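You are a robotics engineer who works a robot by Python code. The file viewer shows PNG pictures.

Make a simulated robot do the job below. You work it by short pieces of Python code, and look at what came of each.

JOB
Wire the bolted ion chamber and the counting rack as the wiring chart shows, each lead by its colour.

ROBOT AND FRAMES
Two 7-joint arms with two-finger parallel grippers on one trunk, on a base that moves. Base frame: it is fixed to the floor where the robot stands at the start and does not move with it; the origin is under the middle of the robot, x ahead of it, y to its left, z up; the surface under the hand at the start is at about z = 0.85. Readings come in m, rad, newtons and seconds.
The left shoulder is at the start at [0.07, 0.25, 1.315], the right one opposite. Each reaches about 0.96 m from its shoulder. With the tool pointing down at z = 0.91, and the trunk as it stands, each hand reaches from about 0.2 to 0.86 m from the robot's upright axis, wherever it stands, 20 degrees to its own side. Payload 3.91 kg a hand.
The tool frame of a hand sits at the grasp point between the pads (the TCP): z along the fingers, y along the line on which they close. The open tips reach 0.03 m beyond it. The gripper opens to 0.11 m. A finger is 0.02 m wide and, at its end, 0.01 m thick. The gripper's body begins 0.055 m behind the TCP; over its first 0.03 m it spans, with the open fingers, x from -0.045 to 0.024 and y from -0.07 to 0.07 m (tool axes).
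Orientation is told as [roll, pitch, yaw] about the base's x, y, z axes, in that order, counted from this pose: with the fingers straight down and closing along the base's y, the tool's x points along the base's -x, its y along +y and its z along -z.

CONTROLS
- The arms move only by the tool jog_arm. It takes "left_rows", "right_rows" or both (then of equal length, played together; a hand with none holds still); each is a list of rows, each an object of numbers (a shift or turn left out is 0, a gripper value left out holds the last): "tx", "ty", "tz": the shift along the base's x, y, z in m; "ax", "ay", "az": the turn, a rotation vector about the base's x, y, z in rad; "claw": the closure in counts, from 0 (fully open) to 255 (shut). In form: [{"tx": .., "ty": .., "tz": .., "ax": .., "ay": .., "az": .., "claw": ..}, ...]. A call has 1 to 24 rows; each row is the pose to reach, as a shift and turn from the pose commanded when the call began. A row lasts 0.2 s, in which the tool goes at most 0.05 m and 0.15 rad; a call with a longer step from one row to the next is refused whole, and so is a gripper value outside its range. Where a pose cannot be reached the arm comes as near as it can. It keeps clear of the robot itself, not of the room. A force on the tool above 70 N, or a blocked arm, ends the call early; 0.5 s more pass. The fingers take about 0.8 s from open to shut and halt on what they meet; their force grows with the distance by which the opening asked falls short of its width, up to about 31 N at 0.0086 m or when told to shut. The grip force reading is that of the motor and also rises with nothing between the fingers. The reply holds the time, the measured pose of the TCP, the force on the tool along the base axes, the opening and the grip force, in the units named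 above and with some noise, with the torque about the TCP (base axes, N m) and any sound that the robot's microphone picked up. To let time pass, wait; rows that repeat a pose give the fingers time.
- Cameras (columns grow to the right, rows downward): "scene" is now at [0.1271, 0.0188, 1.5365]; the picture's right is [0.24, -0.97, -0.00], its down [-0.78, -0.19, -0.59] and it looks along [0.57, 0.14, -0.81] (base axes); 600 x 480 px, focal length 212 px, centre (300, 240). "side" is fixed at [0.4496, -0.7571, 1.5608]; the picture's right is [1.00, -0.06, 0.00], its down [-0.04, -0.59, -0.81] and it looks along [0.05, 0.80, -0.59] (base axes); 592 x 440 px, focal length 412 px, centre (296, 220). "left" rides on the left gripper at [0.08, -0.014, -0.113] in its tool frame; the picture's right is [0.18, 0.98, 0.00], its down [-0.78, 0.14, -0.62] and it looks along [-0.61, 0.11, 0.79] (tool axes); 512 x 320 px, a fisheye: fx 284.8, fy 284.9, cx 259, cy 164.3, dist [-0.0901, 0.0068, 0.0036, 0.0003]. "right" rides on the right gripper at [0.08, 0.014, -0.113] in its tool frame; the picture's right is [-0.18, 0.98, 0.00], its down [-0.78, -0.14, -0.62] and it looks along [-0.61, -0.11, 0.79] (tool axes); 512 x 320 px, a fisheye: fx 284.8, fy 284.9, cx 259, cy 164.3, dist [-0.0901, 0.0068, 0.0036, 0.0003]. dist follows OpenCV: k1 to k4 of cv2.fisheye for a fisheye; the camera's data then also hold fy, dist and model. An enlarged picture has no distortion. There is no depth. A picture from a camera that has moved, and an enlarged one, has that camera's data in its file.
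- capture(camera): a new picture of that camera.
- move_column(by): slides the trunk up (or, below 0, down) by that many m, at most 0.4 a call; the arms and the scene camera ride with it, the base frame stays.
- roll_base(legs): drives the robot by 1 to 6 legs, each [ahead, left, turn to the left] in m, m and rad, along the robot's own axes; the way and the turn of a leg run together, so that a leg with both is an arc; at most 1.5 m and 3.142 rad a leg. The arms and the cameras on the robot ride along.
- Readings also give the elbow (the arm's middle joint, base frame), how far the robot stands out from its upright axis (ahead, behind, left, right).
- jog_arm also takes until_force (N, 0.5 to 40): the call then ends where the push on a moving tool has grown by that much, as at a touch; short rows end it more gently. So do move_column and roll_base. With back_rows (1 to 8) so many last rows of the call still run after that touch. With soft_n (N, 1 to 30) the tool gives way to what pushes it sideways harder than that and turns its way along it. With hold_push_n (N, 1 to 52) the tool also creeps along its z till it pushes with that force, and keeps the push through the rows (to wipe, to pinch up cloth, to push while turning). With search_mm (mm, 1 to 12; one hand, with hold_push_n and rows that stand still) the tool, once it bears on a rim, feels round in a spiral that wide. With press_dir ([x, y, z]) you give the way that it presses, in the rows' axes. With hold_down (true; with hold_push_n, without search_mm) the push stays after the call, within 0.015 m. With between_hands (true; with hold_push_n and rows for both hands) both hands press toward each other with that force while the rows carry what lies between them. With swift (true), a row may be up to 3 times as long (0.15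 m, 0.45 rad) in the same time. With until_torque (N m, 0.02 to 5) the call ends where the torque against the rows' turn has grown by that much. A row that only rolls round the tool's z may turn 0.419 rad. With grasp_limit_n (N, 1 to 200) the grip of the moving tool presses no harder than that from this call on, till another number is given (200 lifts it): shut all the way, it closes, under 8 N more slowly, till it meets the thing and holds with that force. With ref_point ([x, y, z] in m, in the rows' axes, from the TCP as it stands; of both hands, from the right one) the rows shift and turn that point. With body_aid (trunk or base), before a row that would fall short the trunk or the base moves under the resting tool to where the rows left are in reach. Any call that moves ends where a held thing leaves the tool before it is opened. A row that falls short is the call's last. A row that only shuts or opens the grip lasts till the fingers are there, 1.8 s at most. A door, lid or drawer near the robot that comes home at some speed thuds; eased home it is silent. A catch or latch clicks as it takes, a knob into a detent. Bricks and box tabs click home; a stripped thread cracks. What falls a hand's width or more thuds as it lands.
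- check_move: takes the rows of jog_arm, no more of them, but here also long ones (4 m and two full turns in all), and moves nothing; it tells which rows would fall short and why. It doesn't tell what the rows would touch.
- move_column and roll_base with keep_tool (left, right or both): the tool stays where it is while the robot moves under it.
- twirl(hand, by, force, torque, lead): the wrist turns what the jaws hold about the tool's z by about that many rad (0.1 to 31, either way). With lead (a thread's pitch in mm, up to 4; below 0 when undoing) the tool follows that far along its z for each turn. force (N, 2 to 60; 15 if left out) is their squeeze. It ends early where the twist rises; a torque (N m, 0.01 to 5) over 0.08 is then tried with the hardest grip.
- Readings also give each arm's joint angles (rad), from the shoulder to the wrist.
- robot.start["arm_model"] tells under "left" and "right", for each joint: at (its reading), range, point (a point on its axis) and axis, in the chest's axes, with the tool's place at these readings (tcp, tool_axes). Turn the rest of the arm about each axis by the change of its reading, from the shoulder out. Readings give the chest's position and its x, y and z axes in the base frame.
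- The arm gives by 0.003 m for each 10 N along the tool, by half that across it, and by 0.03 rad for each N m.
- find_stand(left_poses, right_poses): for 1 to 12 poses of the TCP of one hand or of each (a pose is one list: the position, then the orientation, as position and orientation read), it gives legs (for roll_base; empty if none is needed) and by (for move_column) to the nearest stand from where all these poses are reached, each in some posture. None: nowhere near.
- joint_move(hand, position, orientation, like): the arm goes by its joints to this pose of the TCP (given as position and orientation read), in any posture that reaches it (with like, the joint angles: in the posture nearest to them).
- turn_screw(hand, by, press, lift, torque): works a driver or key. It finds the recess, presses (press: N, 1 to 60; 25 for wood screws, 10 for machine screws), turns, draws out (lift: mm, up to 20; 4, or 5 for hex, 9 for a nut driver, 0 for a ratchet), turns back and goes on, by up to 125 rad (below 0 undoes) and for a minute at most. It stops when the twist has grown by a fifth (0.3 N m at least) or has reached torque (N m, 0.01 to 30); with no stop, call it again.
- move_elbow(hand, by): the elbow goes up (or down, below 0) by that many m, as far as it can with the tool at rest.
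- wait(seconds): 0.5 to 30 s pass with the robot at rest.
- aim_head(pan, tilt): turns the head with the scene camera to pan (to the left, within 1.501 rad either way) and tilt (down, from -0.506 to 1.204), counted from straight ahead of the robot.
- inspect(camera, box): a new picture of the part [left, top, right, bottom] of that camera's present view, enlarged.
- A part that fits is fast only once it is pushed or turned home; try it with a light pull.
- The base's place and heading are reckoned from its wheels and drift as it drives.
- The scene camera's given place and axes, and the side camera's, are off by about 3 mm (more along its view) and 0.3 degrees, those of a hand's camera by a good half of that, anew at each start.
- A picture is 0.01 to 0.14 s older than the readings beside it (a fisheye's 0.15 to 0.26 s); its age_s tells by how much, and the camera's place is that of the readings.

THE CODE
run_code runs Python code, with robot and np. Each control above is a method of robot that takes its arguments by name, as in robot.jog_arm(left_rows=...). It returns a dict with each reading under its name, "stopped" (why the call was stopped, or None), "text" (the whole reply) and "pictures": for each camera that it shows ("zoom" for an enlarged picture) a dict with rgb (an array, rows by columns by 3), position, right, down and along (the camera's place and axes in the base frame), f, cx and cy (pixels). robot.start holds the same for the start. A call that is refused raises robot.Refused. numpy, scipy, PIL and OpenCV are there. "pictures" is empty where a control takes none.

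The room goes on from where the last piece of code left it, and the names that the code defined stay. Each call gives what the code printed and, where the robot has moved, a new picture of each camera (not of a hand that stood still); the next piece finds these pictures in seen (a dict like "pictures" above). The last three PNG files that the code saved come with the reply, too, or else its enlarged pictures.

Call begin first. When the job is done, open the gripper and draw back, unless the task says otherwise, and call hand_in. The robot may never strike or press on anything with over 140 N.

Request:
begin()

```text
The code runs in /workdir/runs/start0.
time_s: 0.0
left_position: [0.5713, 0.3523, 1.228]
left_orientation: [0.0, 0.002, 0.001]
left_ft_force: [-0.3, 0.8, -0.1]
left_wrist_torque: [0.03, 0.02, 0.0]
left_width: 0.1098
left_finger_force: 0.0
left_joint angles: [1.532, 1.018, -1.239, 1.773, -1.532, 1.866, -2.381]
left_elbow: [0.2966, 0.5809, 1.3102]
right_position: [0.4877, -0.1157, 1.2442]
right_orientation: [0.0, 0.001, 0.001]
right_ft_force: [-0.4, 0.7, -0.2]
right_wrist_torque: [-0.01, 0.01, -0.02]
right_width: 0.1102
right_finger_force: 0.1
right_joint angles: [2.124, 0.609, -1.887, 2.002, -1.155, 1.41, -1.855]
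right_elbow: [0.3638, -0.4648, 1.488]
trunk travel left (down, up): [-0.75, 0.19]
robot x, y, heading: [0.0034, 0.0007, 0.002]
stands out: [0.627, 0.29, 0.662, 0.539]
chest position: [0.0052, 0.0006, 1.3148]
chest axes: [[1.0, 0.0, -0.0038], [0.0, 1.0, -0.0008], [0.0038, 0.0008, 1.0]]
head pan, tilt: [0.243, 0.937]
at 0 s; pictures: scene, right, left, side
```

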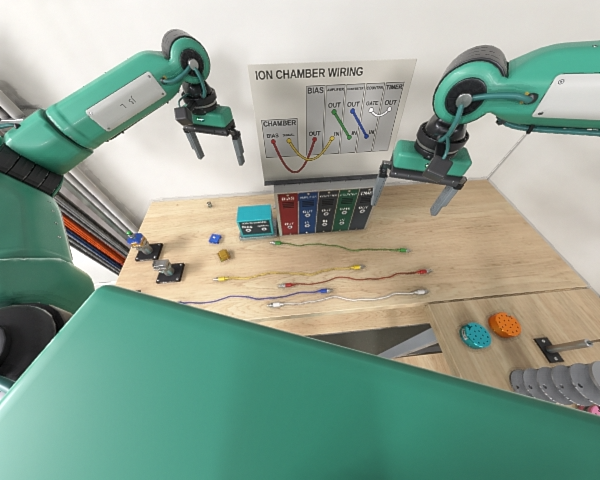

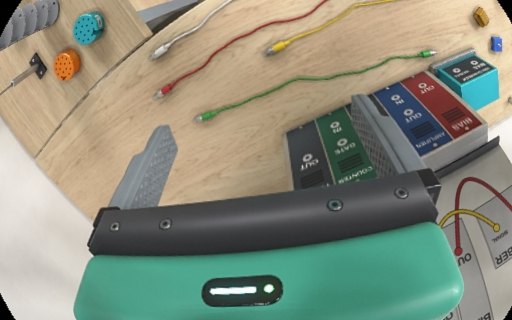

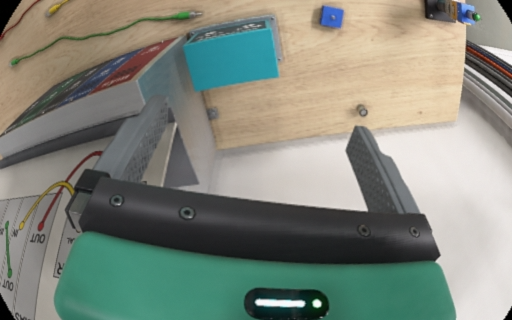

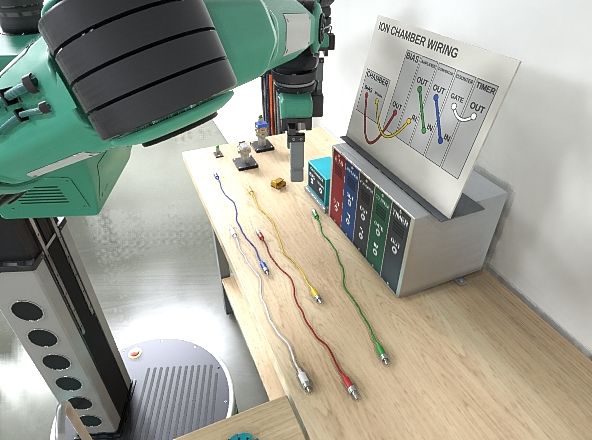

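```python
from PIL import Image
import cv2, time
def save(p,name):
    Image.fromarray(p['rgb']).save(name)
def zoom(cam,box,name):
    r=robot.inspect(camera=cam,box=box); p=r['pictures']['zoom']; save(p,name); return p
z1=zoom('scene',[245,55,425,195],'a.png')
z2=zoom('scene',[230,165,385,255],'b.png')
z3=zoom('side',[295,130,435,300],'c.png')
print({k:v for k,v in z2.items() if k!='rgb'}, z2['rgb'].shape)
print(robot.start.keys())
print(robot.start['arm_model'])
for k,p in robot.start['pictures'].items(): print(k,{k:v for k,v in p.items() if k!='rgb'})
```

```text
{'position': array([0.1271, 0.0188, 1.5365]), 'right': array([ 2.403e-01, -9.707e-01, -2.000e-04]), 'down': array([-0.7842, -0.194 , -0.5894]), 'along': array([ 0.5721,  0.1418, -0.8078]), 'f': 822.6, 'cx': 271.0, 'cy': 356.1, 'age_s': 0.094} (480, 600, 3)
dict_keys(['stopped', 'text', 'time_s', 'left_position', 'left_orientation', 'left_ft_force', 'left_wrist_torque', 'left_width', 'left_finger_force', 'left_joint angles', 'left_elbow', 'right_position', 'right_orientation', 'right_ft_force', 'right_wrist_torque', 'right_width', 'right_finger_force', 'right_joint angles', 'right_elbow', 'trunk travel left (down, up)', 'robot x, y, heading', 'stands out', 'chest position', 'chest axes', 'head pan, tilt', 'pictures', 'arm_model'])
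{'left': {'at': [1.53188, 1.01683, -1.23953, 1.7736, -1.53188, 1.86506, -2.38133], 'range': [[-1.15192, 2.96706], [-0.40143, 2.56563], [-2.56563, 2.56563], [0.03491, 2.51327], [-2.86234, 2.86234], [-2.00713, 2.00713], [-3.00197, 3.00197]], 'point': [[0.065, 0.1734, 0.0007], [0.065, 0.249, 0.0008], [0.1281, 0.3511, -0.0014], [0.2916, 0.5792, -0.0004], [0.3872, 0.5159, 0.0352], [0.5615, 0.3501, 0.1092], [0.5618, 0.3502, 0.0542]], 'axis': [[0.0, -1.0, -0.0008], [0.0351, -0.0008, 0.9994], [-0.5258, -0.8505, 0.0178], [0.2432, -0.1704, -0.9549], [-0.6925, 0.6588, -0.2939], [0.6881, 0.7256, 0.005], [-0.0064, -0.0008, 1.0]], 'slides': [False, False, False, False, False, False, False], 'tcp': [0.5627, 0.3503, -0.0808], 'tool_axes': [[-1.0, -0.0013, -0.0064], [-0.0013, 1.0, 0.0008], [0.0064, 0.0008, -1.0]]}, 'right': {'at': [2.12424, 0.60964, -1.886, 2.00189, -1.15541, 1.40953, -1.85494], 'range': [[-1.15192, 2.96706], [-0.40143, 2.56563], [-2.56563, 2.56563], [0.03491, 2.51327], [-2.86234, 2.86234], [-2.00713, 2.00713], [-3.00197, 3.00197]], 'point': [[0.065, -0.1754, 0.0004], [0.065, -0.251, 0.0004], [0.1485, -0.3197, 0.0524], [0.3559, -0.4645, 0.1742], [0.4067, -0.3562, 0.1636], [0.4766, -0.1178, 0.1238], [0.4769, -0.1178, 0.0688]], 'axis': [[0.0, -1.0, -0.0008], [0.5289, 0.0006, -0.8487], [0.6958, -0.5728, 0.4332], [-0.3522, 0.2535, 0.9009], [0.2779, 0.9475, -0.158], [-0.9598, 0.2805, -0.0062], [0.0067, 0.0008, -1.0]], 'slides': [False, False, False, False, False, False, False], 'tcp': [0.4778, -0.1177, -0.0662], 'tool_axes': [[-1.0, 0.0001, -0.0067], [0.0001, 1.0, 0.0008], [0.0067, 0.0008, -1.0]]}}
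scene {'position': array([0.1271, 0.0188, 1.5365]), 'right': array([ 2.403e-01, -9.707e-01, -2.000e-04]), 'down': array([-0.7842, -0.194 , -0.5894]), 'along': array([ 0.5721,  0.1418, -0.8078]), 'f': 212.5, 'cx': 300.0, 'cy': 240.0, 'age_s': 0.094}
right {'position': array([ 0.4081, -0.1006,  1.3588]), 'right': array([ 1.798e-01,  9.837e-01, -7.000e-04]), 'down': array([ 0.7756, -0.1414,  0.6151]), 'along': array([ 0.6049, -0.1112, -0.7885]), 'f': 284.8, 'cx': 259.0, 'cy': 164.3, 'fy': 284.9, 'dist': array([-0.0901,  0.0068,  0.0036,  0.0003]), 'model': 'fisheye', 'age_s': 0.172}
left {'position': array([0.4926, 0.3374, 1.3426]), 'right': array([-0.1798,  0.9837, -0.0011]), 'down': array([0.7761, 0.1425, 0.6142]), 'along': array([ 0.6044,  0.1096, -0.7892]), 'f': 284.8, 'cx': 259.0, 'cy': 164.3, 'fy': 284.9, 'dist': array([-0.0901,  0.0068,  0.0036,  0.0003]), 'model': 'fisheye', 'age_s': 0.185}
side {'position': array([ 0.4496, -0.7571,  1.5608]), 'right': array([ 0.9981, -0.0619,  0.    ]), 'down': array([-0.0367, -0.5911, -0.8058]), 'along': array([ 0.0499,  0.8042, -0.5922]), 'f': 412.5, 'cx': 296.0, 'cy': 220.0, 'age_s': 0.089}
at 0 s; pictures: a.png, b.png, c.png
```

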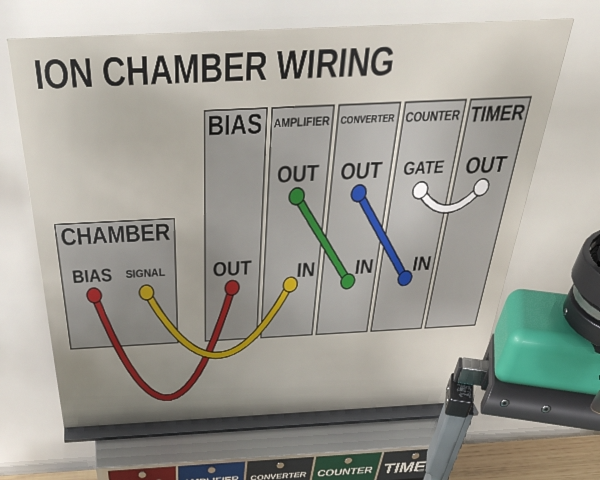

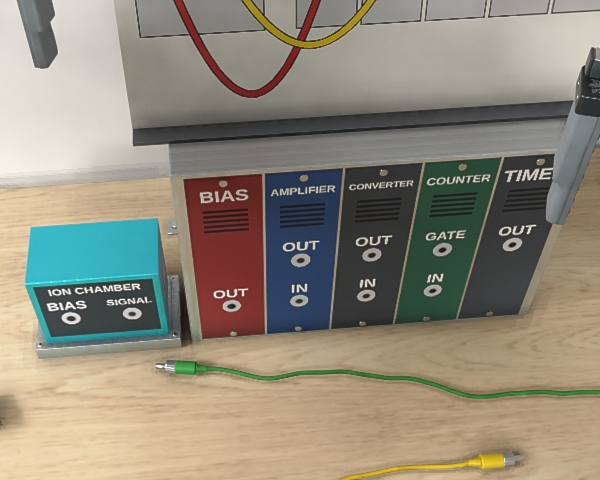

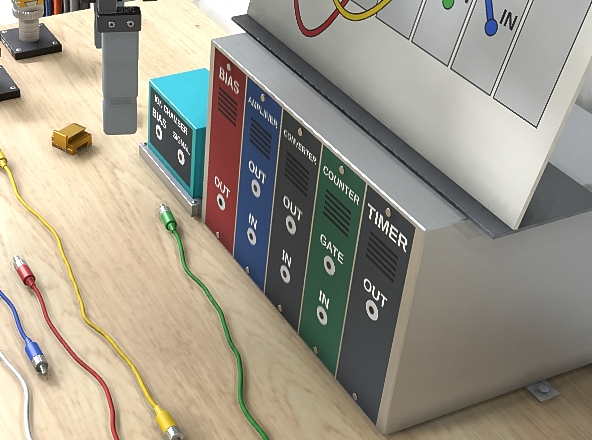

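```python
z4=zoom('side',[285,340,405,415],'a.png')
z5=zoom('side',[200,160,340,310],'b.png')
z6=zoom('scene',[150,230,450,330],'c.png')
```

```text
at 0 s; pictures: a.png, b.png, c.png
```

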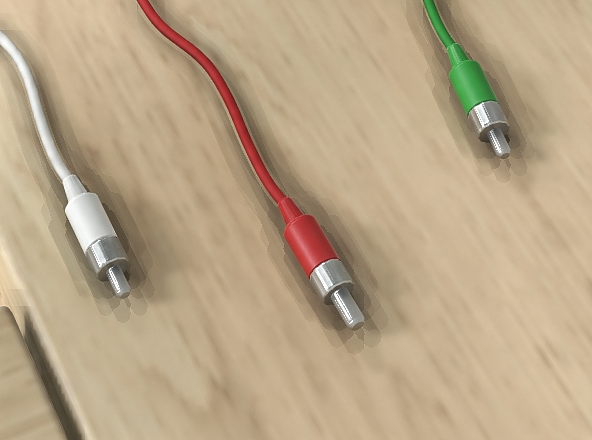

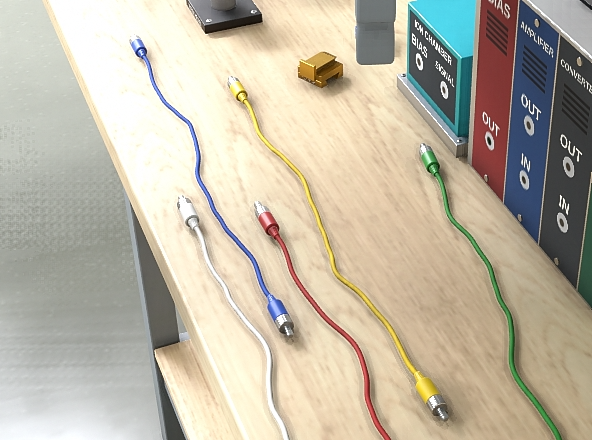

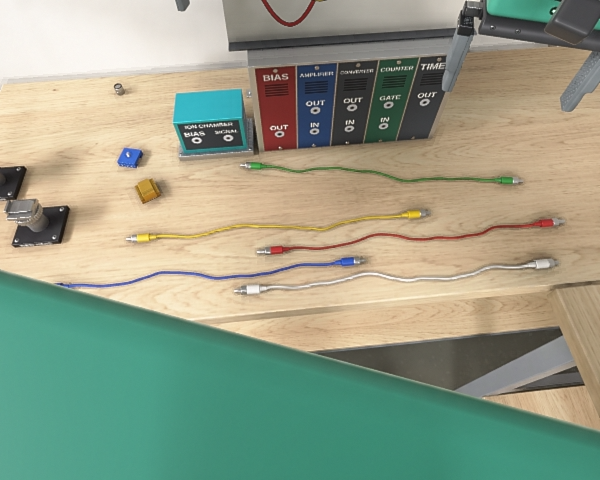

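```python
def ray(p,u,v):
    if p.get('model')=='fisheye':
        K=np.array([[p['f'],0,p['cx']],[0,p['fy'],p['cy']],[0,0,1.]])
        xy=cv2.fisheye.undistortPoints(np.array([[[u,v]]],float),K,np.array(p['dist'],float))[0,0]
        x,y=xy
    else:
        x=(u-p['cx'])/p['f']; y=(v-p['cy'])/p.get('fy',p['f'])
    d=x*np.array(p['right'])+y*np.array(p['down'])+np.array(p['along'])
    return np.array(p['position'],float), d/np.linalg.norm(d)
def tri(*obs):
    A=np.zeros((3,3));b=np.zeros(3);rs=[]
    for p,u,v in obs:
        o,d=ray(p,u,v); M=np.eye(3)-np.outer(d,d); A+=M;b+=M@o; rs.append((o,M))
    X=np.linalg.solve(A,b)
    return X,[float(np.linalg.norm(M@(X-o))) for o,M in rs]
def onz(p,u,v,z):
    o,d=ray(p,u,v); return o+d*(z-o[2])/d[2]
def proj(p,X):
    d=np.array(X,float)-p['position']; c=np.array([d@p['right'],d@p['down'],d@p['along']])
    if p.get('model')=='fisheye':
        r=np.hypot(c[0],c[1]); th=np.arctan2(r,c[2]); k=p['dist']
        td=th*(1+k[0]*th**2+k[1]*th**4+k[2]*th**6+k[3]*th**8)
        return np.array([p['cx']+p['f']*td*c[0]/r,p['cy']+p['fy']*td*c[1]/r])
    return np.array([p['cx']+p['f']*c[0]/c[2],p['cy']+p.get('fy',p['f'])*c[1]/c[2]])
np.set_printoptions(precision=4,suppress=True)
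S={'chB':((71,318),(158,132)),'chS':((132,313),(181,157)),'bias':((232,306),(221,201)),'ampO':((300,260),(256,188)),'ampI':((299,301),(251,236)),'conO':((372,255),(291,225)),'conI':((366,296),(286,273)),'gate':((442,250),(330,265)),'cntI':((433,291),(322,314)),'timO':((512,244),(372,309))}
sock0={}
for k,(a,b) in S.items():
    X,e=tri((z2,*a),(z3,*b)); sock0[k]=X; print(k,X,np.round(e,4))
# plugs
P={'white_R':((541,264),(z4,88,220)),'red_R':((547,223),(z4,308,242)),'green_R':((506,181),(z4,470,85)),
'white_L':((253,290),(z5,188,217)),'red_L':((277,251),(z5,267,223)),'green_L':((255,166),(z5,430,163)),'yel_L':((143,238),(z5,238,93)),'yel_R':((414,215),(z5,425,390)),'blue_R':((347,262),(z5,277,310))}
for k,(a,b) in P.items():
    X,e=tri((z6,*a),b); print(k,X,np.round(e,4))
print(onz(z5,139,48,0.857))
for a,b in [((182,178),(213,40)),((196,341),(203,223)),((527,314),(385,432)),((36,344),(140,146)),((183,335),(195,205)),((31,227),(150,78)),((26,285),(150,78))]:
    print(tri((z2,*a),(z3,*b)))
```

```text
chB [0.5665 0.3282 0.9096] [0.0021 0.0021]
chS [0.5878 0.2732 0.9083] [0.0019 0.0019]
bias [0.6203 0.1805 0.9089] [0.0012 0.0012]
ampO [0.6436 0.1186 0.9666] [0.0015 0.0015]
ampI [0.6429 0.1178 0.9077] [0.0016 0.0016]
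conO [0.6664 0.0543 0.9664] [0.0014 0.0014]
conI [0.6668 0.0546 0.9072] [0.0008 0.0008]
gate [ 0.6896 -0.0088  0.9659] [0.0011 0.0011]
cntI [ 0.6886 -0.0095  0.9081] [0.0009 0.0009]
timO [ 0.7118 -0.0724  0.9669] [0.0014 0.0014]
white_R [ 0.4922 -0.306   0.8596] [0.002 0.002]
red_R [ 0.5743 -0.3216  0.8614] [0.0017 0.0017]
green_R [ 0.6513 -0.255   0.8595] [0.0011 0.0011]
white_L [0.3345 0.1481 0.8561] [0.0031 0.0031]
red_L [0.4082 0.1285 0.8603] [0.0021 0.0021]
green_L [0.5696 0.2186 0.8579] [0.0025 0.0025]
yel_L [0.3755 0.3613 0.8579] [0.0031 0.0031]
yel_R [ 0.534  -0.0916  0.8607] [0.0019 0.0019]
blue_R [0.4176 0.0094 0.8598] [0.0021 0.0021]
[0.2571 0.4627 0.857 ]
(array([0.6055, 0.2118, 1.0825]), [0.0004189851001453202, 0.0004189851001454518])
(array([0.6087, 0.2183, 0.8536]), [0.00184146699825555, 0.0018414669982555912])
(array([ 0.7282, -0.1128,  0.8559]), [0.00016087639429240307, 0.00016087639429256483])
(array([0.5511, 0.3675, 0.8693]), [0.005398494413554365, 0.005398494413554638])
(array([0.5999, 0.228 , 0.8721]), [0.0017597525118887506, 0.0017597525118887283])
(array([0.5699, 0.3439, 0.9944]), [0.025079633334289957, 0.02507963333429024])
(array([0.5571, 0.3575, 0.9642]), [0.00015155166941914592, 0.00015155166941904728])
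at 0 s; pictures: none, as the robot has not moved
```

```python
from scipy.spatial.transform import Rotation as Ro
R0=np.diag([-1.,1,-1])
def Rm(o): return Ro.from_euler('xyz',o).as_matrix()@R0
def eul(R): return Ro.from_matrix(R@R0).as_euler('xyz')
st=dict(robot.start)
def upd(r):
    for k,v in r.items():
        if k not in('pictures',): st[k]=v
    return r
def pose(h): return np.array(st[h+'_position'],float),Rm(st[h+'_orientation'])
def mkrows(p0,Ra,p1,Rb,step=0.04,astep=0.12,claw=None):
    dp=np.array(p1)-p0; rv=Ro.from_matrix(Rb@Ra.T).as_rotvec()
    n=max(1,int(np.ceil(max(np.linalg.norm(dp)/step,np.linalg.norm(rv)/astep))))
    return dp,rv,n
def row(dp,rv=(0,0,0),claw=None):
    d=dict(tx=float(dp[0]),ty=float(dp[1]),tz=float(dp[2]),ax=float(rv[0]),ay=float(rv[1]),az=float(rv[2]))
    if claw is not None: d['claw']=claw
    return d
def chk(h,*poses):
    p0,Ra=pose(h); rows=[]
    for p1,o in poses:
        rows.append(row(np.array(p1)-p0,Ro.from_matrix(Rm(o)@Ra.T).as_rotvec()))
    r=robot.check_move(**{h+'_rows':rows}); return r['text']
pts=np.array([sock0[k] for k in ['bias','ampO','ampI','conO','conI','gate','cntI','timO']])
c=np.polyfit(pts[:,1],pts[:,0],1); YAW=np.arctan(-c[0]); print(YAW)
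A=np.array([np.cos(YAW),np.sin(YAW),0]); L=np.array([-np.sin(YAW),np.cos(YAW),0]); Z=np.array([0,0,1.])
for k,v in sock0.items(): print(k,round(v@A,4),round(v@L,4),round(v[2],4))
T=np.radians(33)
for h in ['left','right']:
    for k in ['chB','conI','timO']:
        print(h,k,chk(h,(sock0[k]-0.05*A+0.02*Z,[0,-T,YAW])))
for h,p,y in [('right',[0.57,0.21,0.88],YAW+1.57),('left',[0.57,0.21,0.88],YAW+1.57),('right',[0.65,-0.25,0.88],YAW-1.57),('left',[0.534,-0.09,0.88],YAW-1.57),('left',[0.375,0.36,0.88],YAW+1.57),('right',[0.41,0.12,0.88],YAW+1.57)]:
    print(h,p,chk(h,(p,[0,-T,y])))
```

```text
0.346456001058119
chB 0.6443 0.1163 0.9096
chS 0.6456 0.0574 0.9083
bias 0.6448 -0.0408 0.9089
ampO 0.6456 -0.107 0.9666
ampI 0.6447 -0.1076 0.9077
conO 0.6452 -0.1752 0.9664
conI 0.6457 -0.1751 0.9072
gate 0.6456 -0.2424 0.9659
cntI 0.6444 -0.2428 0.9081
timO 0.6449 -0.3098 0.9669
left chB every row is in reach
left conI every row is in reach
left timO every row is in reach
right chB every row is in reach
right conI every row is in reach
right timO every row is in reach
right [0.57, 0.21, 0.88] right hand would fall short: row 1 (row 1: joint 7 at its end (1 is at the shoulder); short by 0.171 m and 0.681 rad; another posture of the arm reaches the last pose; with body_aid the robot looks for a place from which the rows are in reach)
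left [0.57, 0.21, 0.88] every row is in reach
right [0.65, -0.25, 0.88] every row is in reach
left [0.534, -0.09, 0.88] every row is in reach
left [0.375, 0.36, 0.88] every row is in reach
right [0.41, 0.12, 0.88] right hand would fall short: row 1 (row 1: joint 7 at its end (1 is at the shoulder); short by 0.062 m and 0.279 rad; another posture of the arm reaches the last pose; with body_aid the robot looks for a place from which the rows are in reach)
at 0 s; pictures: scene, side
```

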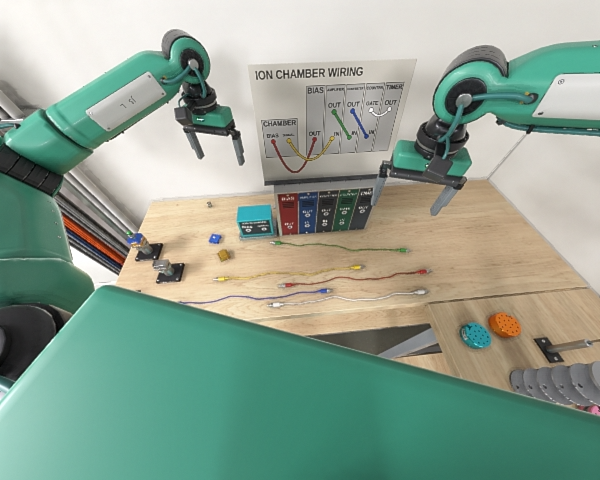

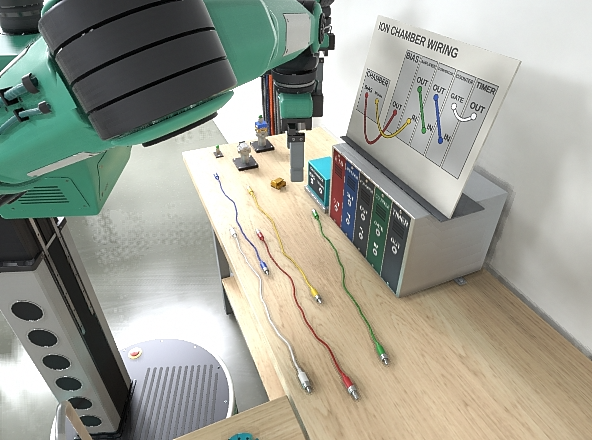

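```python
def W(a,l,z): return a*A+l*L+z*Z
def F(p): p=np.array(p); return np.array([p@A,p@L,p[2]])
def brief(r,h):
    print(h,'t',r['time_s'],'stop',r['stopped'],'alz',F(r[h+'_position']),'o',r[h+'_orientation'],'F(alz)',np.round(F(r[h+'_ft_force']),1),'w',r[h+'_width'],'ff',r[h+'_finger_force'])
def path_rows(p0,Ra,wps,step=0.035,astep=0.11):
    rows=[];pc,Rc=p0,Ra
    for p1,o in wps:
        Rb=Rm(o) if o is not None else Rc
        p1=np.array(p1,float)
        dp=p1-pc; rv=Ro.from_matrix(Rb@Rc.T).as_rotvec()
        n=max(1,int(np.ceil(max(np.linalg.norm(dp)/step,np.linalg.norm(rv)/astep))))
        for i in range(1,n+1):
            rows.append((pc+dp*i/n,Ro.from_rotvec(rv*i/n).as_matrix()@Rc))
        pc,Rc=p1,Rb
    return rows
cmd={h:pose(h) for h in('left','right')}
def go(h,*wps,step=0.035,astep=0.11,claw=None,quiet=False,**kw):
    p0,Ra=pose(h)
    ab=path_rows(p0,Ra,wps,step,astep)
    while ab:
        ch,ab=ab[:22],ab[22:]
        rows=[row(p-p0,Ro.from_matrix(R@Ra.T).as_rotvec(),claw) for p,R in ch]
        r=upd(robot.jog_arm(**{h+'_rows':rows},**kw))
        p0,Ra=ch[-1]
        if r['stopped']: break
    if not quiet or r['stopped']: brief(r,h)
    return r
OT=[0,-T,YAW]
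r=go('left',(W(0.50,0.12,1.22),None),(W(0.50,-0.02,1.0),OT))
print(r['text'])
```

```text
left t 3.1 stop None alz [ 0.5016 -0.0219  1.0005] o [0.0, -0.574, 0.346] F(alz) [-0.3  0.   1. ] w 0.1098 ff 0.0
time_s: 3.1
left_position: [0.4792, 0.1497, 1.0005]
left_orientation: [0.0, -0.574, 0.346]
left_ft_force: [-0.3, -0.1, 1.0]
left_wrist_torque: [-0.01, 0.03, 0.01]
left_width: 0.1098
left_finger_force: 0.0
left_joint angles: [1.148, 0.674, -1.621, 2.246, -2.569, 1.738, -1.241]
left_elbow: [0.3694, 0.4815, 1.1828]
right_position: [0.4871, -0.1164, 1.2451]
right_orientation: [0.0, 0.001, 0.001]
right_ft_force: [-0.7, 0.4, 0.0]
right_wrist_torque: [0.03, 0.02, -0.03]
right_width: 0.1102
right_finger_force: 0.0
right_joint angles: [2.122, 0.607, -1.887, 2.002, -1.157, 1.408, -1.854]
right_elbow: [0.3629, -0.461, 1.4885]
left joints allow a turn about the tool's z of: [2.443, -4.538]
trunk travel left (down, up): [-0.75, 0.19]
robot x, y, heading: [0.0034, 0.0007, 0.002]
stands out: [0.536, 0.29, 0.553, 0.54]
chest position: [0.005, 0.0008, 1.316]
chest axes: [[1.0, 0.0001, -0.0039], [-0.0001, 1.0, 0.0002], [0.0039, -0.0002, 1.0]]
head pan, tilt: [0.243, 0.937]
at 3 s; pictures: scene, left, side
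```

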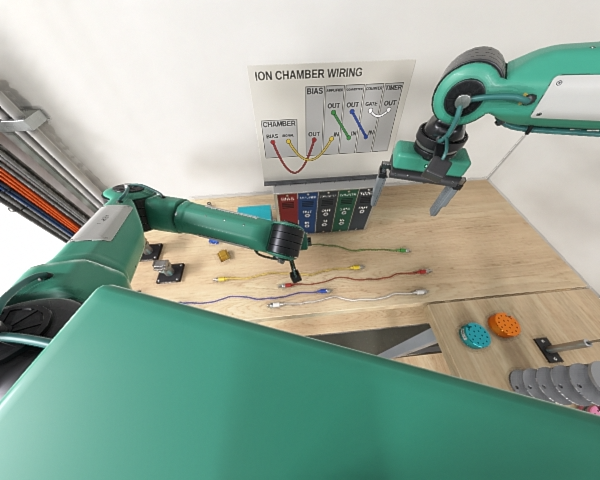

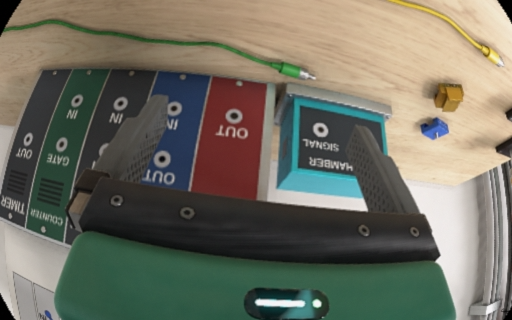

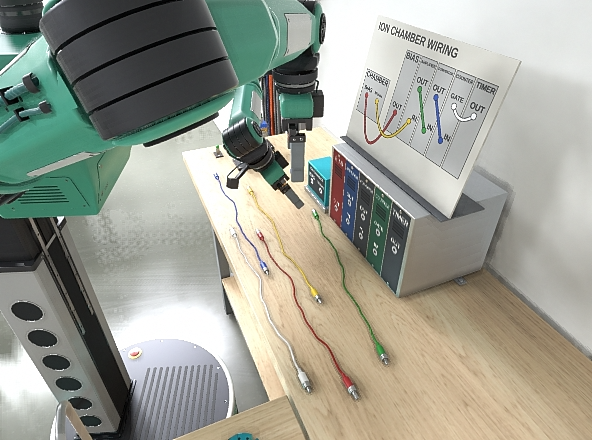

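```python
za=zoom('side',[215,120,335,220],'a.png')
zb=zoom('left',[200,50,340,150],'b.png')
zc=zoom('side',[325,180,385,240],'c.png')
print(za['rgb'].shape,zb['rgb'].shape,{k:v for k,v in zb.items() if k!='rgb'})
```

```text
(440, 592, 3) (512, 512, 3) {'position': array([0.3627, 0.0925, 1.0518]), 'right': array([-0.4754,  0.8745, -0.0965]), 'down': array([0.2478, 0.2384, 0.9391]), 'along': array([ 0.8442,  0.4224, -0.33  ]), 'f': 938.6, 'cx': 213.1, 'cy': 490.1, 'age_s': 0.205}
at 3 s; pictures: a.png, b.png, c.png
```

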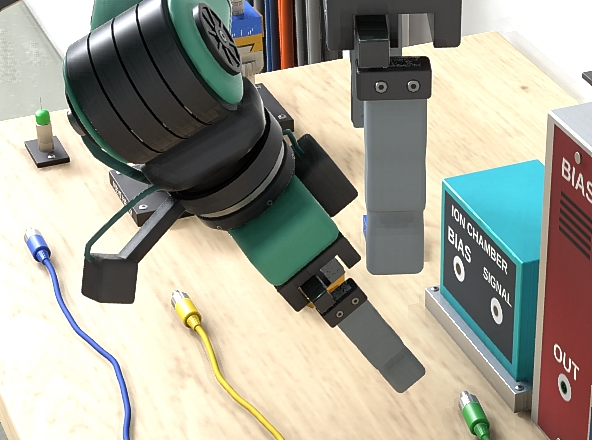

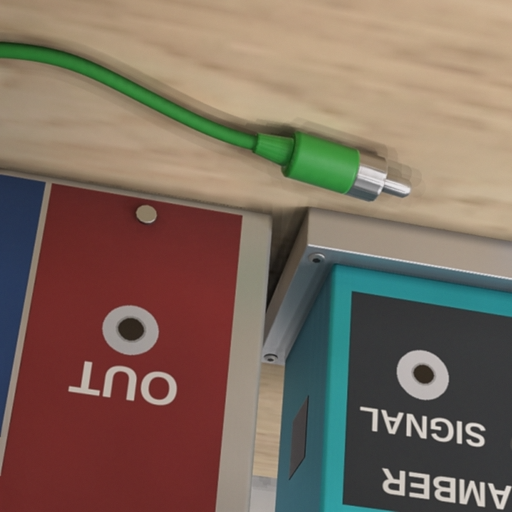

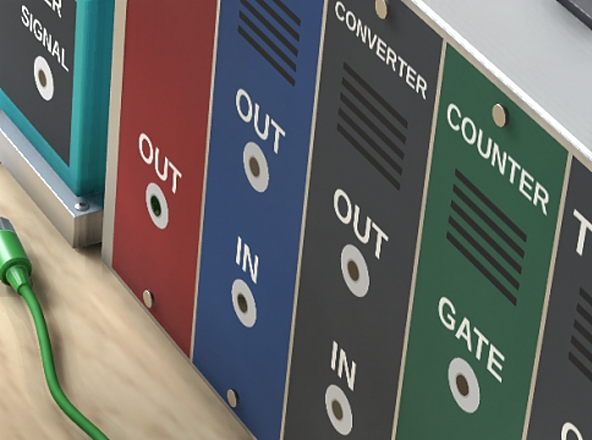

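```python
for n,(u,v) in dict(boot=(257,144),s0=(290,155),s1=(353,173),col=(380,183),tip=(410,191)).items():
    print(n,F(onz(zb,u,v,0.858)))
def zoom_at(cam,pic,X,half=20,name=None):
    u,v=proj(pic,X); H,Wd=pic['rgb'].shape[:2]
    if not(half<u<Wd-half and half<v<H-half): return None
    r=robot.inspect(camera=cam,box=[int(u-half),int(v-half),int(u+half),int(v+half)]); p=r['pictures']['zoom']
    if name: save(p,name)
    return p
def rectify(p,origin,e1,e2,half1,half2,res):
    # image of the plane origin+s*e1+t*e2 ; columns along e1, rows along e2
    s=np.arange(-half1,half1+res/2,res); t=np.arange(-half2,half2+res/2,res)
    X=origin+s[None,:,None]*e1+t[:,None,None]*e2
    d=X-p['position']; c=np.stack([d@p['right'],d@p['down'],d@p['along']],-1)
    if p.get('model')=='fisheye':
        r=np.hypot(c[...,0],c[...,1])+1e-12; th=np.arctan2(r,c[...,2]); k=p['dist']
        td=th*(1+k[0]*th**2+k[1]*th**4+k[2]*th**6+k[3]*th**8)
        mx=p['cx']+p['f']*td*c[...,0]/r; my=p['cy']+p['fy']*td*c[...,1]/r
    else:
        mx=p['cx']+p['f']*c[...,0]/c[...,2]; my=p['cy']+p['f']*c[...,1]/c[...,2]
    return cv2.remap(np.ascontiguousarray(p['rgb']),(mx-0.5).astype(np.float32),(my-0.5).astype(np.float32),cv2.INTER_LINEAR),s,t
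def find_ring(p,X):
    res=0.0001
    im,s,t=rectify(p,X,-L,-Z,0.018,0.018,res)
    g=im.min(2).astype(np.float32)
    yy,xx=np.mgrid[-110:111,-110:111]*res; rr=np.hypot(xx,yy)
    tpl=((rr>0.0037)&(rr<0.0085)).astype(np.float32)
    m=cv2.matchTemplate(g,tpl,cv2.TM_CCOEFF_NORMED); _,mv,_,(j,i)=cv2.minMaxLoc(m)
    Xn=X-L*s[j+110]-Z*t[i+110]
    im=im.copy(); cv2.circle(im,(j+110,i+110),85,(255,0,255),1); cv2.circle(im,(j+110,i+110),35,(255,0,255),1)
    return Xn,mv,im
obs={k:[] for k in sock0}
def survey(h,keys):
    pic=robot.capture(camera=h)['pictures'][h]; ims=[]
    for k in keys:
        p=zoom_at(h,pic,sock0[k],24)
        if p is None: continue
        Xn,mv,im=find_ring(p,sock0[k]); ims.append(cv2.resize(im,(180,180)))
        print(k,F(Xn),round(mv,2))
        if mv>0.7: obs[k].append((h,np.array(p['position']),Xn))
    return np.hstack(ims)
im1=survey('left',['chS','bias','ampO','conI','gate','cntI','timO'])
Image.fromarray(im1).save('a.png')
```

```text
boot [ 0.6045 -0.0063  0.858 ]
s0 [0.6066 0.0045 0.858 ]
s1 [0.6095 0.0253 0.858 ]
col [0.6118 0.0348 0.858 ]
tip [0.613  0.0451 0.858 ]
chS [0.6456 0.063  0.9041] 0.86
bias [ 0.6448 -0.0358  0.9054] 0.85
ampO [ 0.6456 -0.1036  0.965 ] 0.84
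conI [ 0.6457 -0.172   0.9057] 0.87
gate [ 0.6456 -0.24    0.9661] 0.86
cntI [ 0.6444 -0.239   0.907 ] 0.89
timO [ 0.6449 -0.3074  0.9668] 0.86
at 3 s; pictures: a.png
```

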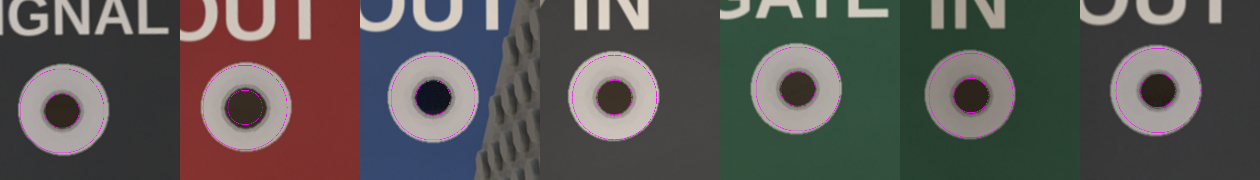

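```python
r=go('right',(W(0.42,-0.55,1.15),None))
ims=[]
r=go('left',(W(0.56,0.085,0.95),OT)); robot.wait(seconds=0.5)
ims.append(survey('left',['chB','chS','bias']))
r=go('left',(W(0.56,-0.075,0.95),OT)); robot.wait(seconds=0.5)
ims.append(survey('left',['chB','chS','bias','ampI','conI','cntI']))
r=go('left',(W(0.56,-0.21,0.98),OT)); robot.wait(seconds=0.5)
ims.append(survey('left',['bias','ampI','ampO','conI','conO','gate','cntI','timO']))
w=max(i.shape[1] for i in ims)
Image.fromarray(np.vstack([np.pad(i,((0,0),(0,w-i.shape[1]),(0,0))) for i in ims])).save('a.png')
```

```text
right t 6.2 stop None alz [ 0.4186 -0.5497  1.15  ] o [0.0, 0.001, 0.001] F(alz) [ 0.2 -0.3  0.4] w 0.1102 ff 0.0
left t 8.1 stop None alz [0.5584 0.0867 0.9517] o [0.003, -0.577, 0.344] F(alz) [ 0.   0.3 -0.1] w 0.1098 ff 0.0
chB [0.6443 0.1232 0.9064] 0.82
chS [0.6456 0.0639 0.9061] 0.86
bias [ 0.6448 -0.0349  0.9071] 0.81
left t 10.2 stop None alz [ 0.5627 -0.0735  0.951 ] o [-0.007, -0.576, 0.35] F(alz) [0.9 0.1 0.5] w 0.1098 ff 0.1
chB [0.6443 0.1233 0.9051] 0.69
chS [0.6456 0.0644 0.9039] 0.45
bias [ 0.6448 -0.0338  0.9057] 0.82
ampI [ 0.6447 -0.1018  0.9061] 0.86
conI [ 0.6457 -0.1743  0.9065] 0.29
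cntI [ 0.6444 -0.2379  0.9072] 0.87
left t 12.1 stop None alz [ 0.5583 -0.2091  0.9826] o [-0.002, -0.575, 0.35] F(alz) [-0.  -0.1 -0.3] w 0.1098 ff 0.2
bias [ 0.6448 -0.0351  0.9041] 0.83
ampI [ 0.6447 -0.103   0.9037] 0.62
ampO [ 0.6456 -0.1032  0.9643] 0.44
conI [ 0.6457 -0.1705  0.9037] 0.86
conO [ 0.6452 -0.1703  0.9642] 0.83
gate [ 0.6456 -0.2385  0.9644] 0.85
cntI [ 0.6444 -0.2387  0.9048] 0.87
timO [ 0.6449 -0.3168  0.9739] 0.23
at 13 s; pictures: scene, right, left, side, a.png
```

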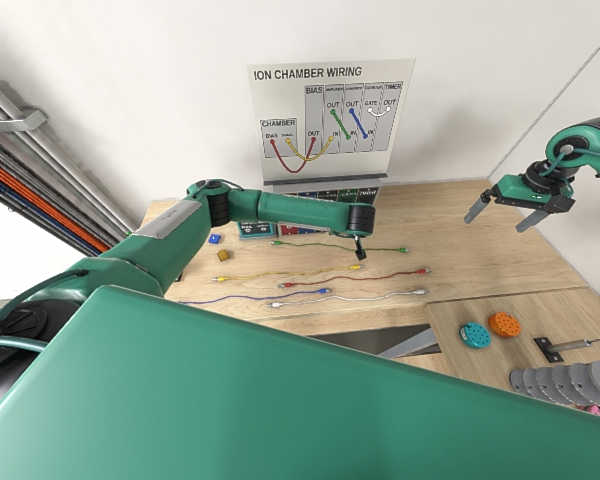

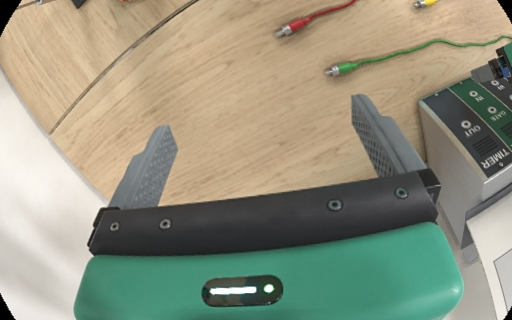

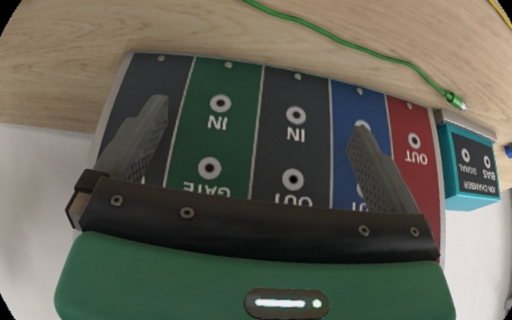

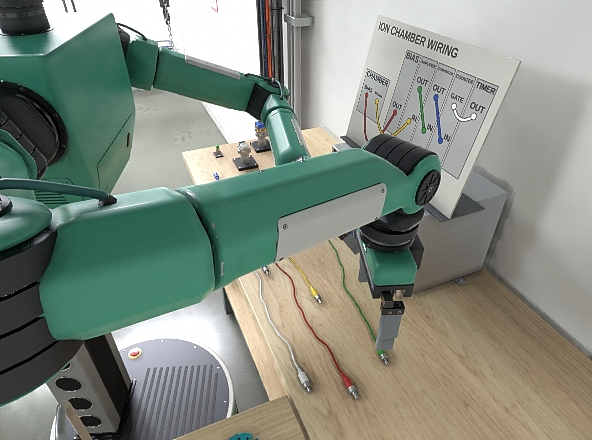

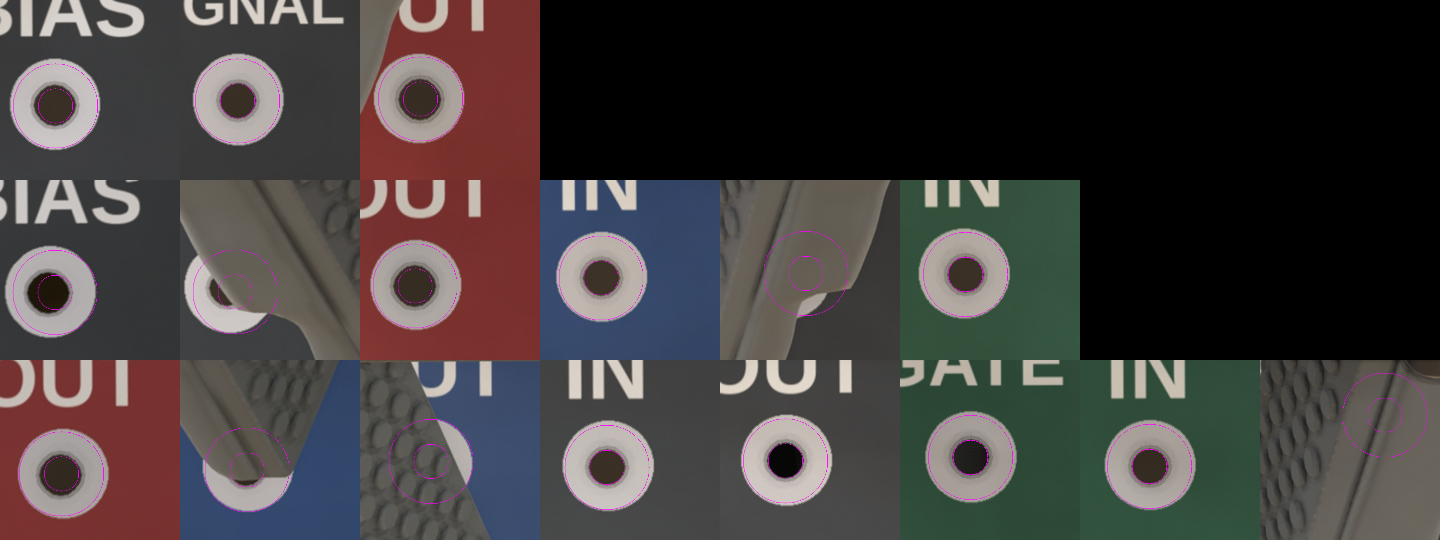

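```python
SK={'chB':(0.1232,0.9058),'chS':(0.0640,0.9058),'bias':(-0.0347,0.9058),'ampI':(-0.1025,0.9058),'ampO':(-0.1025,0.9655),'conI':(-0.1706,0.9058),'conO':(-0.1706,0.9655),'cntI':(-0.2385,0.9058),'gate':(-0.2385,0.9655),'timO':(-0.3066,0.9655)}
for k,(l,z) in SK.items(): sock0[k]=W(0.645,l,z)
r=go('left',(W(0.48,-0.1,1.03),OT),(W(0.47,0.15,1.08),OT),claw=175)
def D(yaw): return np.array([np.cos(yaw),np.sin(yaw),0])
def topview(p,c,half=0.05,res=0.0002,z=0.858,name=None,grid=0.01):
    # up = +A, left = +L
    im,s,t=rectify(p,W(c[0],c[1],z),-L,-A,half,half,res); im=im.copy()
    n=len(s)
    for g in np.arange(np.ceil((c[1]-half)/grid)*grid,c[1]+half,grid):
        x=int(round((c[1]+half-g)/res)); im[::4,min(x,n-1)]=(0,0,0); cv2.putText(im,'%d'%round(g*1000),(x-14,10),0,0.33,(0,0,160),1)
    for g in np.arange(np.ceil((c[0]-half)/grid)*grid,c[0]+half,grid):
        y=int(round((c[0]+half-g)/res)); im[min(y,n-1),::4]=(0,0,0); cv2.putText(im,'%d'%round(g*1000),(0,y+3),0,0.33,(0,0,160),1)
    if name: Image.fromarray(im).save(name)
    return im
def look(h,c,name,half=45):
    pic=robot.capture(camera=h)['pictures'][h]
    u,v=proj(pic,W(c[0],c[1],0.858))
    box=[int(max(0,u-half)),int(max(0,v-half)),int(min(511,u+half)),int(min(319,v+half))]
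    p=robot.inspect(camera=h,box=box)['pictures']['zoom']
    topview(p,c,half=0.04,res=0.00016,name=name); return p
r=go('right',(W(0.526,-0.455,1.05),[0,-T,YAW-np.pi/2]),(W(0.526,-0.45,0.94),[0,-T,YAW-np.pi/2]),claw=175)
robot.wait(seconds=0.5)
p=look('right',(0.526,-0.461),'a.png'); save(p,'b.png')
print(r['right_joint angles'],r['right_elbow'])
```

```text
left t 15.3 stop None alz [0.4738 0.0661 1.0586] o [0.0, -0.573, 0.342] F(alz) [-0.7 -0.1 -0.5] w 0.035 ff 0.1
right t 19.8 stop None alz [ 0.527  -0.4482  0.9424] o [-0.002, -0.58, -1.223] F(alz) [-0.6 -0.2 -0.7] w 0.0347 ff 0.1
[1.618, 0.419, -2.215, 1.518, -1.918, 1.374, -0.681] [0.4401, -0.3976, 1.3167]
at 20 s; pictures: scene, right, left, side, a.png, b.png
```

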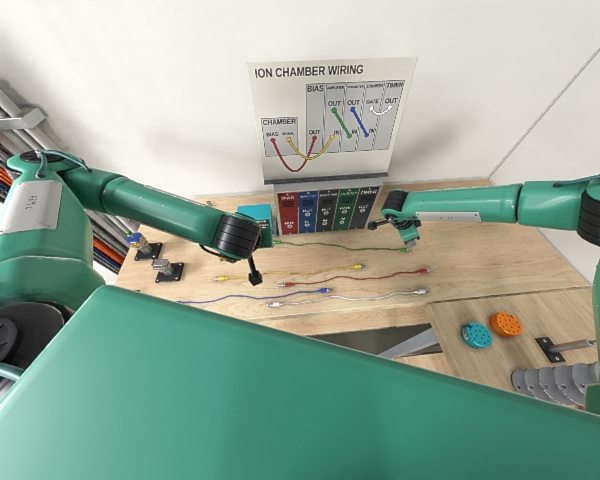

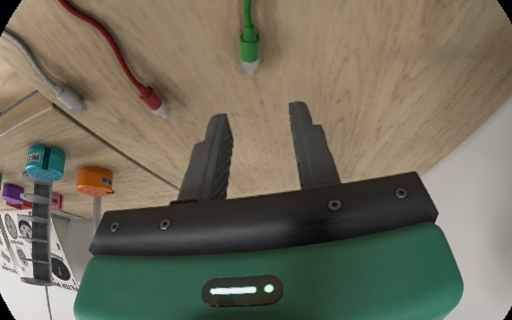

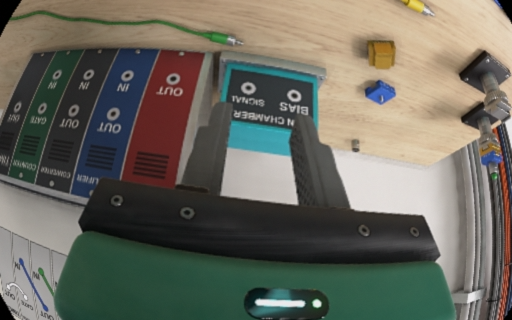

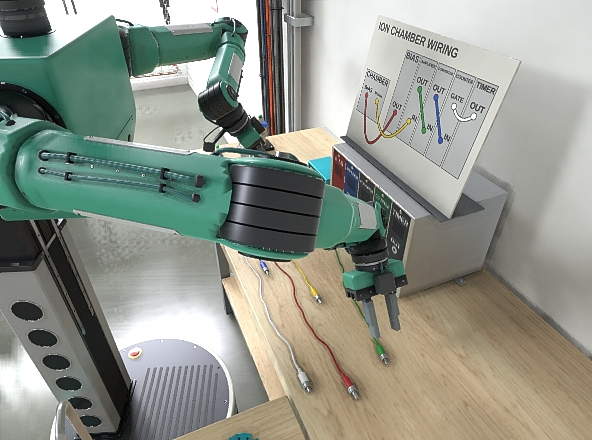

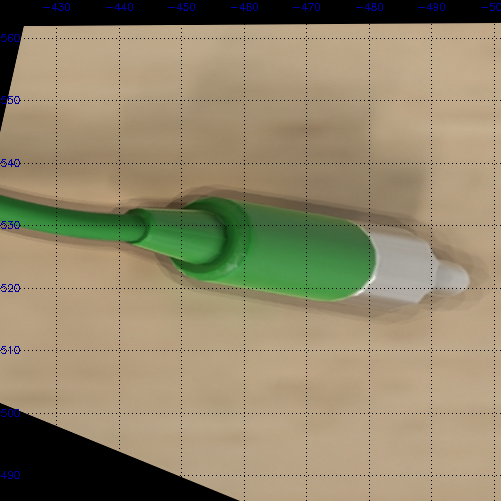

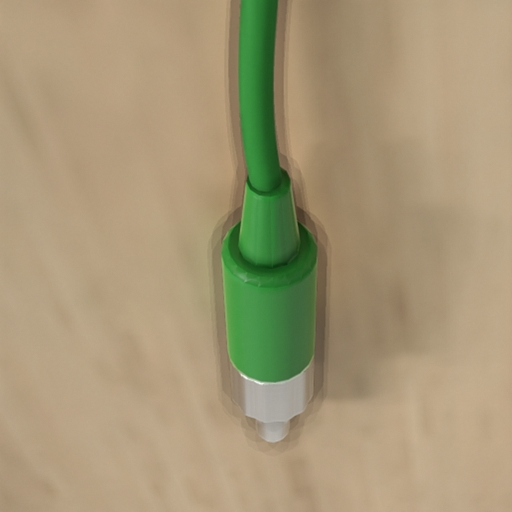

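```python
print(chk('left',(W(0.47,0.15,1.08),OT)))
def go(h,*wps,step=0.035,astep=0.11,claw=None,quiet=False,**kw):
    p0,Ra=pose(h)
    ab=path_rows(p0,Ra,wps,step,astep); goal=ab[-1][0]
    while ab:
        ch,ab=ab[:22],ab[22:]
        rows=[row(p-p0,Ro.from_matrix(R@Ra.T).as_rotvec(),claw) for p,R in ch]
        r=upd(robot.jog_arm(**{h+'_rows':rows},**kw))
        p0,Ra=ch[-1]
        if r['stopped']: break
        if np.linalg.norm(np.array(r[h+'_position'])-p0)>0.012:
            print('SHORT',extra(r)); break
    if not quiet or r['stopped']: brief(r,h)
    return r
def extra(r):
    skip=('time_s','left_','right_','trunk travel','robot x','stands out','chest','head pan')
    return [l for l in r['text'].split('\n') if not l.startswith(skip)]
def touch_down(h,depth=0.016,f=3.0,st_=0.0008):
    n=min(24,int(depth/st_))
    r=upd(robot.jog_arm(**{h+'_rows':[row((0,0,-st_*(i+1))) for i in range(n)]},until_force=f)); brief(r,h); print(extra(r)); return r
yw=YAW-np.pi/2-np.radians(9)
g=W(0.5277,-0.456,0.891)-0.001*D(yw)
r=go('right',(g+0.02*Z,[0,-T,yw]),(g,[0,-T,yw]),step=0.015)
r=touch_down('right')
r=upd(robot.wait(seconds=0.5)); brief(r,'right')
p=zoom('right',[200,60,320,180],'a.png')
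```

```text
left hand would fall short: row 1 (row 1: joint 4 at its end (1 is at the shoulder); short by 0.088 m and 0.0 rad; the last pose is in reach with the trunk moved by 0.1 m; with body_aid the robot looks for a place from which the rows are in reach)
right t 21.7 stop None alz [ 0.528  -0.4565  0.8898] o [-0.002, -0.571, -1.381] F(alz) [ 0.2 -0.2 -0.8] w 0.0347 ff 0.1
right t 25.1 stop stopped in row 15 (right hand): the force on the tool changed by as much as was asked; the commanded pose now lies on the row's line, as far along as the tool got alz [ 0.5266 -0.4557  0.8805] o [0.0, -0.571, -1.379] F(alz) [-0.6 -0.7 -0.1] w 0.0347 ff 0.0
["right joints allow a turn about the tool's z of: [4.014, -2.443]", "stopped in row 15 (right hand): the force on the tool changed by as much as was asked; the commanded pose now lies on the row's line, as far along as the tool got"]
right t 25.6 stop None alz [ 0.5265 -0.4558  0.8805] o [0.0, -0.571, -1.381] F(alz) [-0.2  0.3 -0.2] w 0.0347 ff 0.0
at 26 s; pictures: scene, right, side, a.png
```

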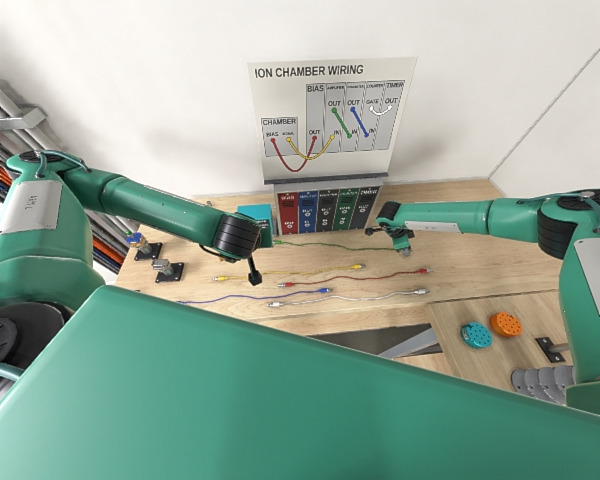

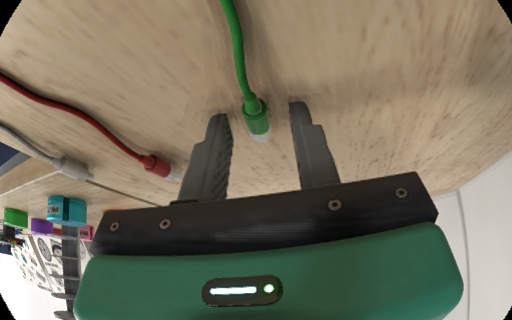

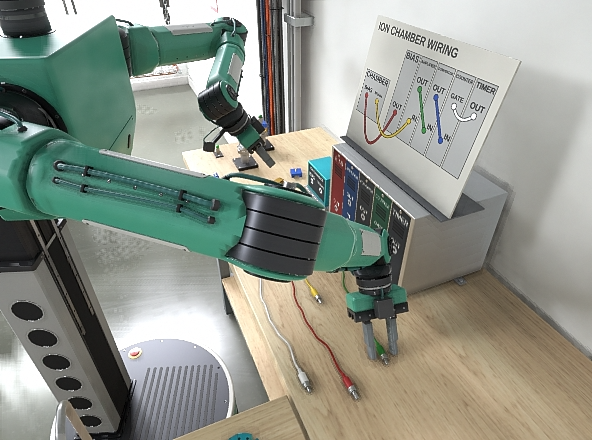

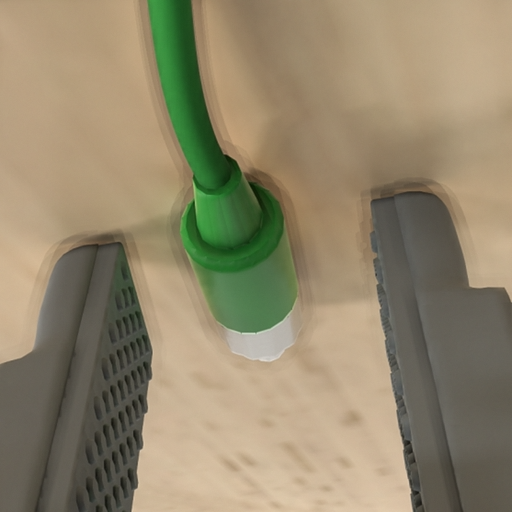

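```python
def grip(h,c,n=1):
    r=upd(robot.jog_arm(**{h+'_rows':[row((0,0,0),claw=c)]*n})); brief(r,h); return r
r=grip('right',255,3)
p1=zoom('right',[200,60,320,180],'a.png')
p0,R=pose('right'); print(p0)
r=go('right',(p0+0.03*Z,None),step=0.01)
robot.wait(seconds=0.5)
p2=zoom('right',[200,60,320,180],'b.png')
u,v=proj(seen['side'],p0); p3=zoom('side',[int(u-40),int(v-40),int(u+40),int(v+30)],'c.png')
```

```text
right t 26.6 stop None alz [ 0.5272 -0.4545  0.8811] o [-0.002, -0.571, -1.379] F(alz) [-1.1 -0.3  0.2] w 0.0127 ff 31.0
[ 0.6502 -0.2485  0.8811]
right t 27.8 stop None alz [ 0.5252 -0.457   0.9109] o [-0.002, -0.571, -1.379] F(alz) [ 0.6  0.1 -0.8] w 0.0127 ff 31.4
at 28 s; pictures: scene, right, side, a.png, b.png, c.png
```

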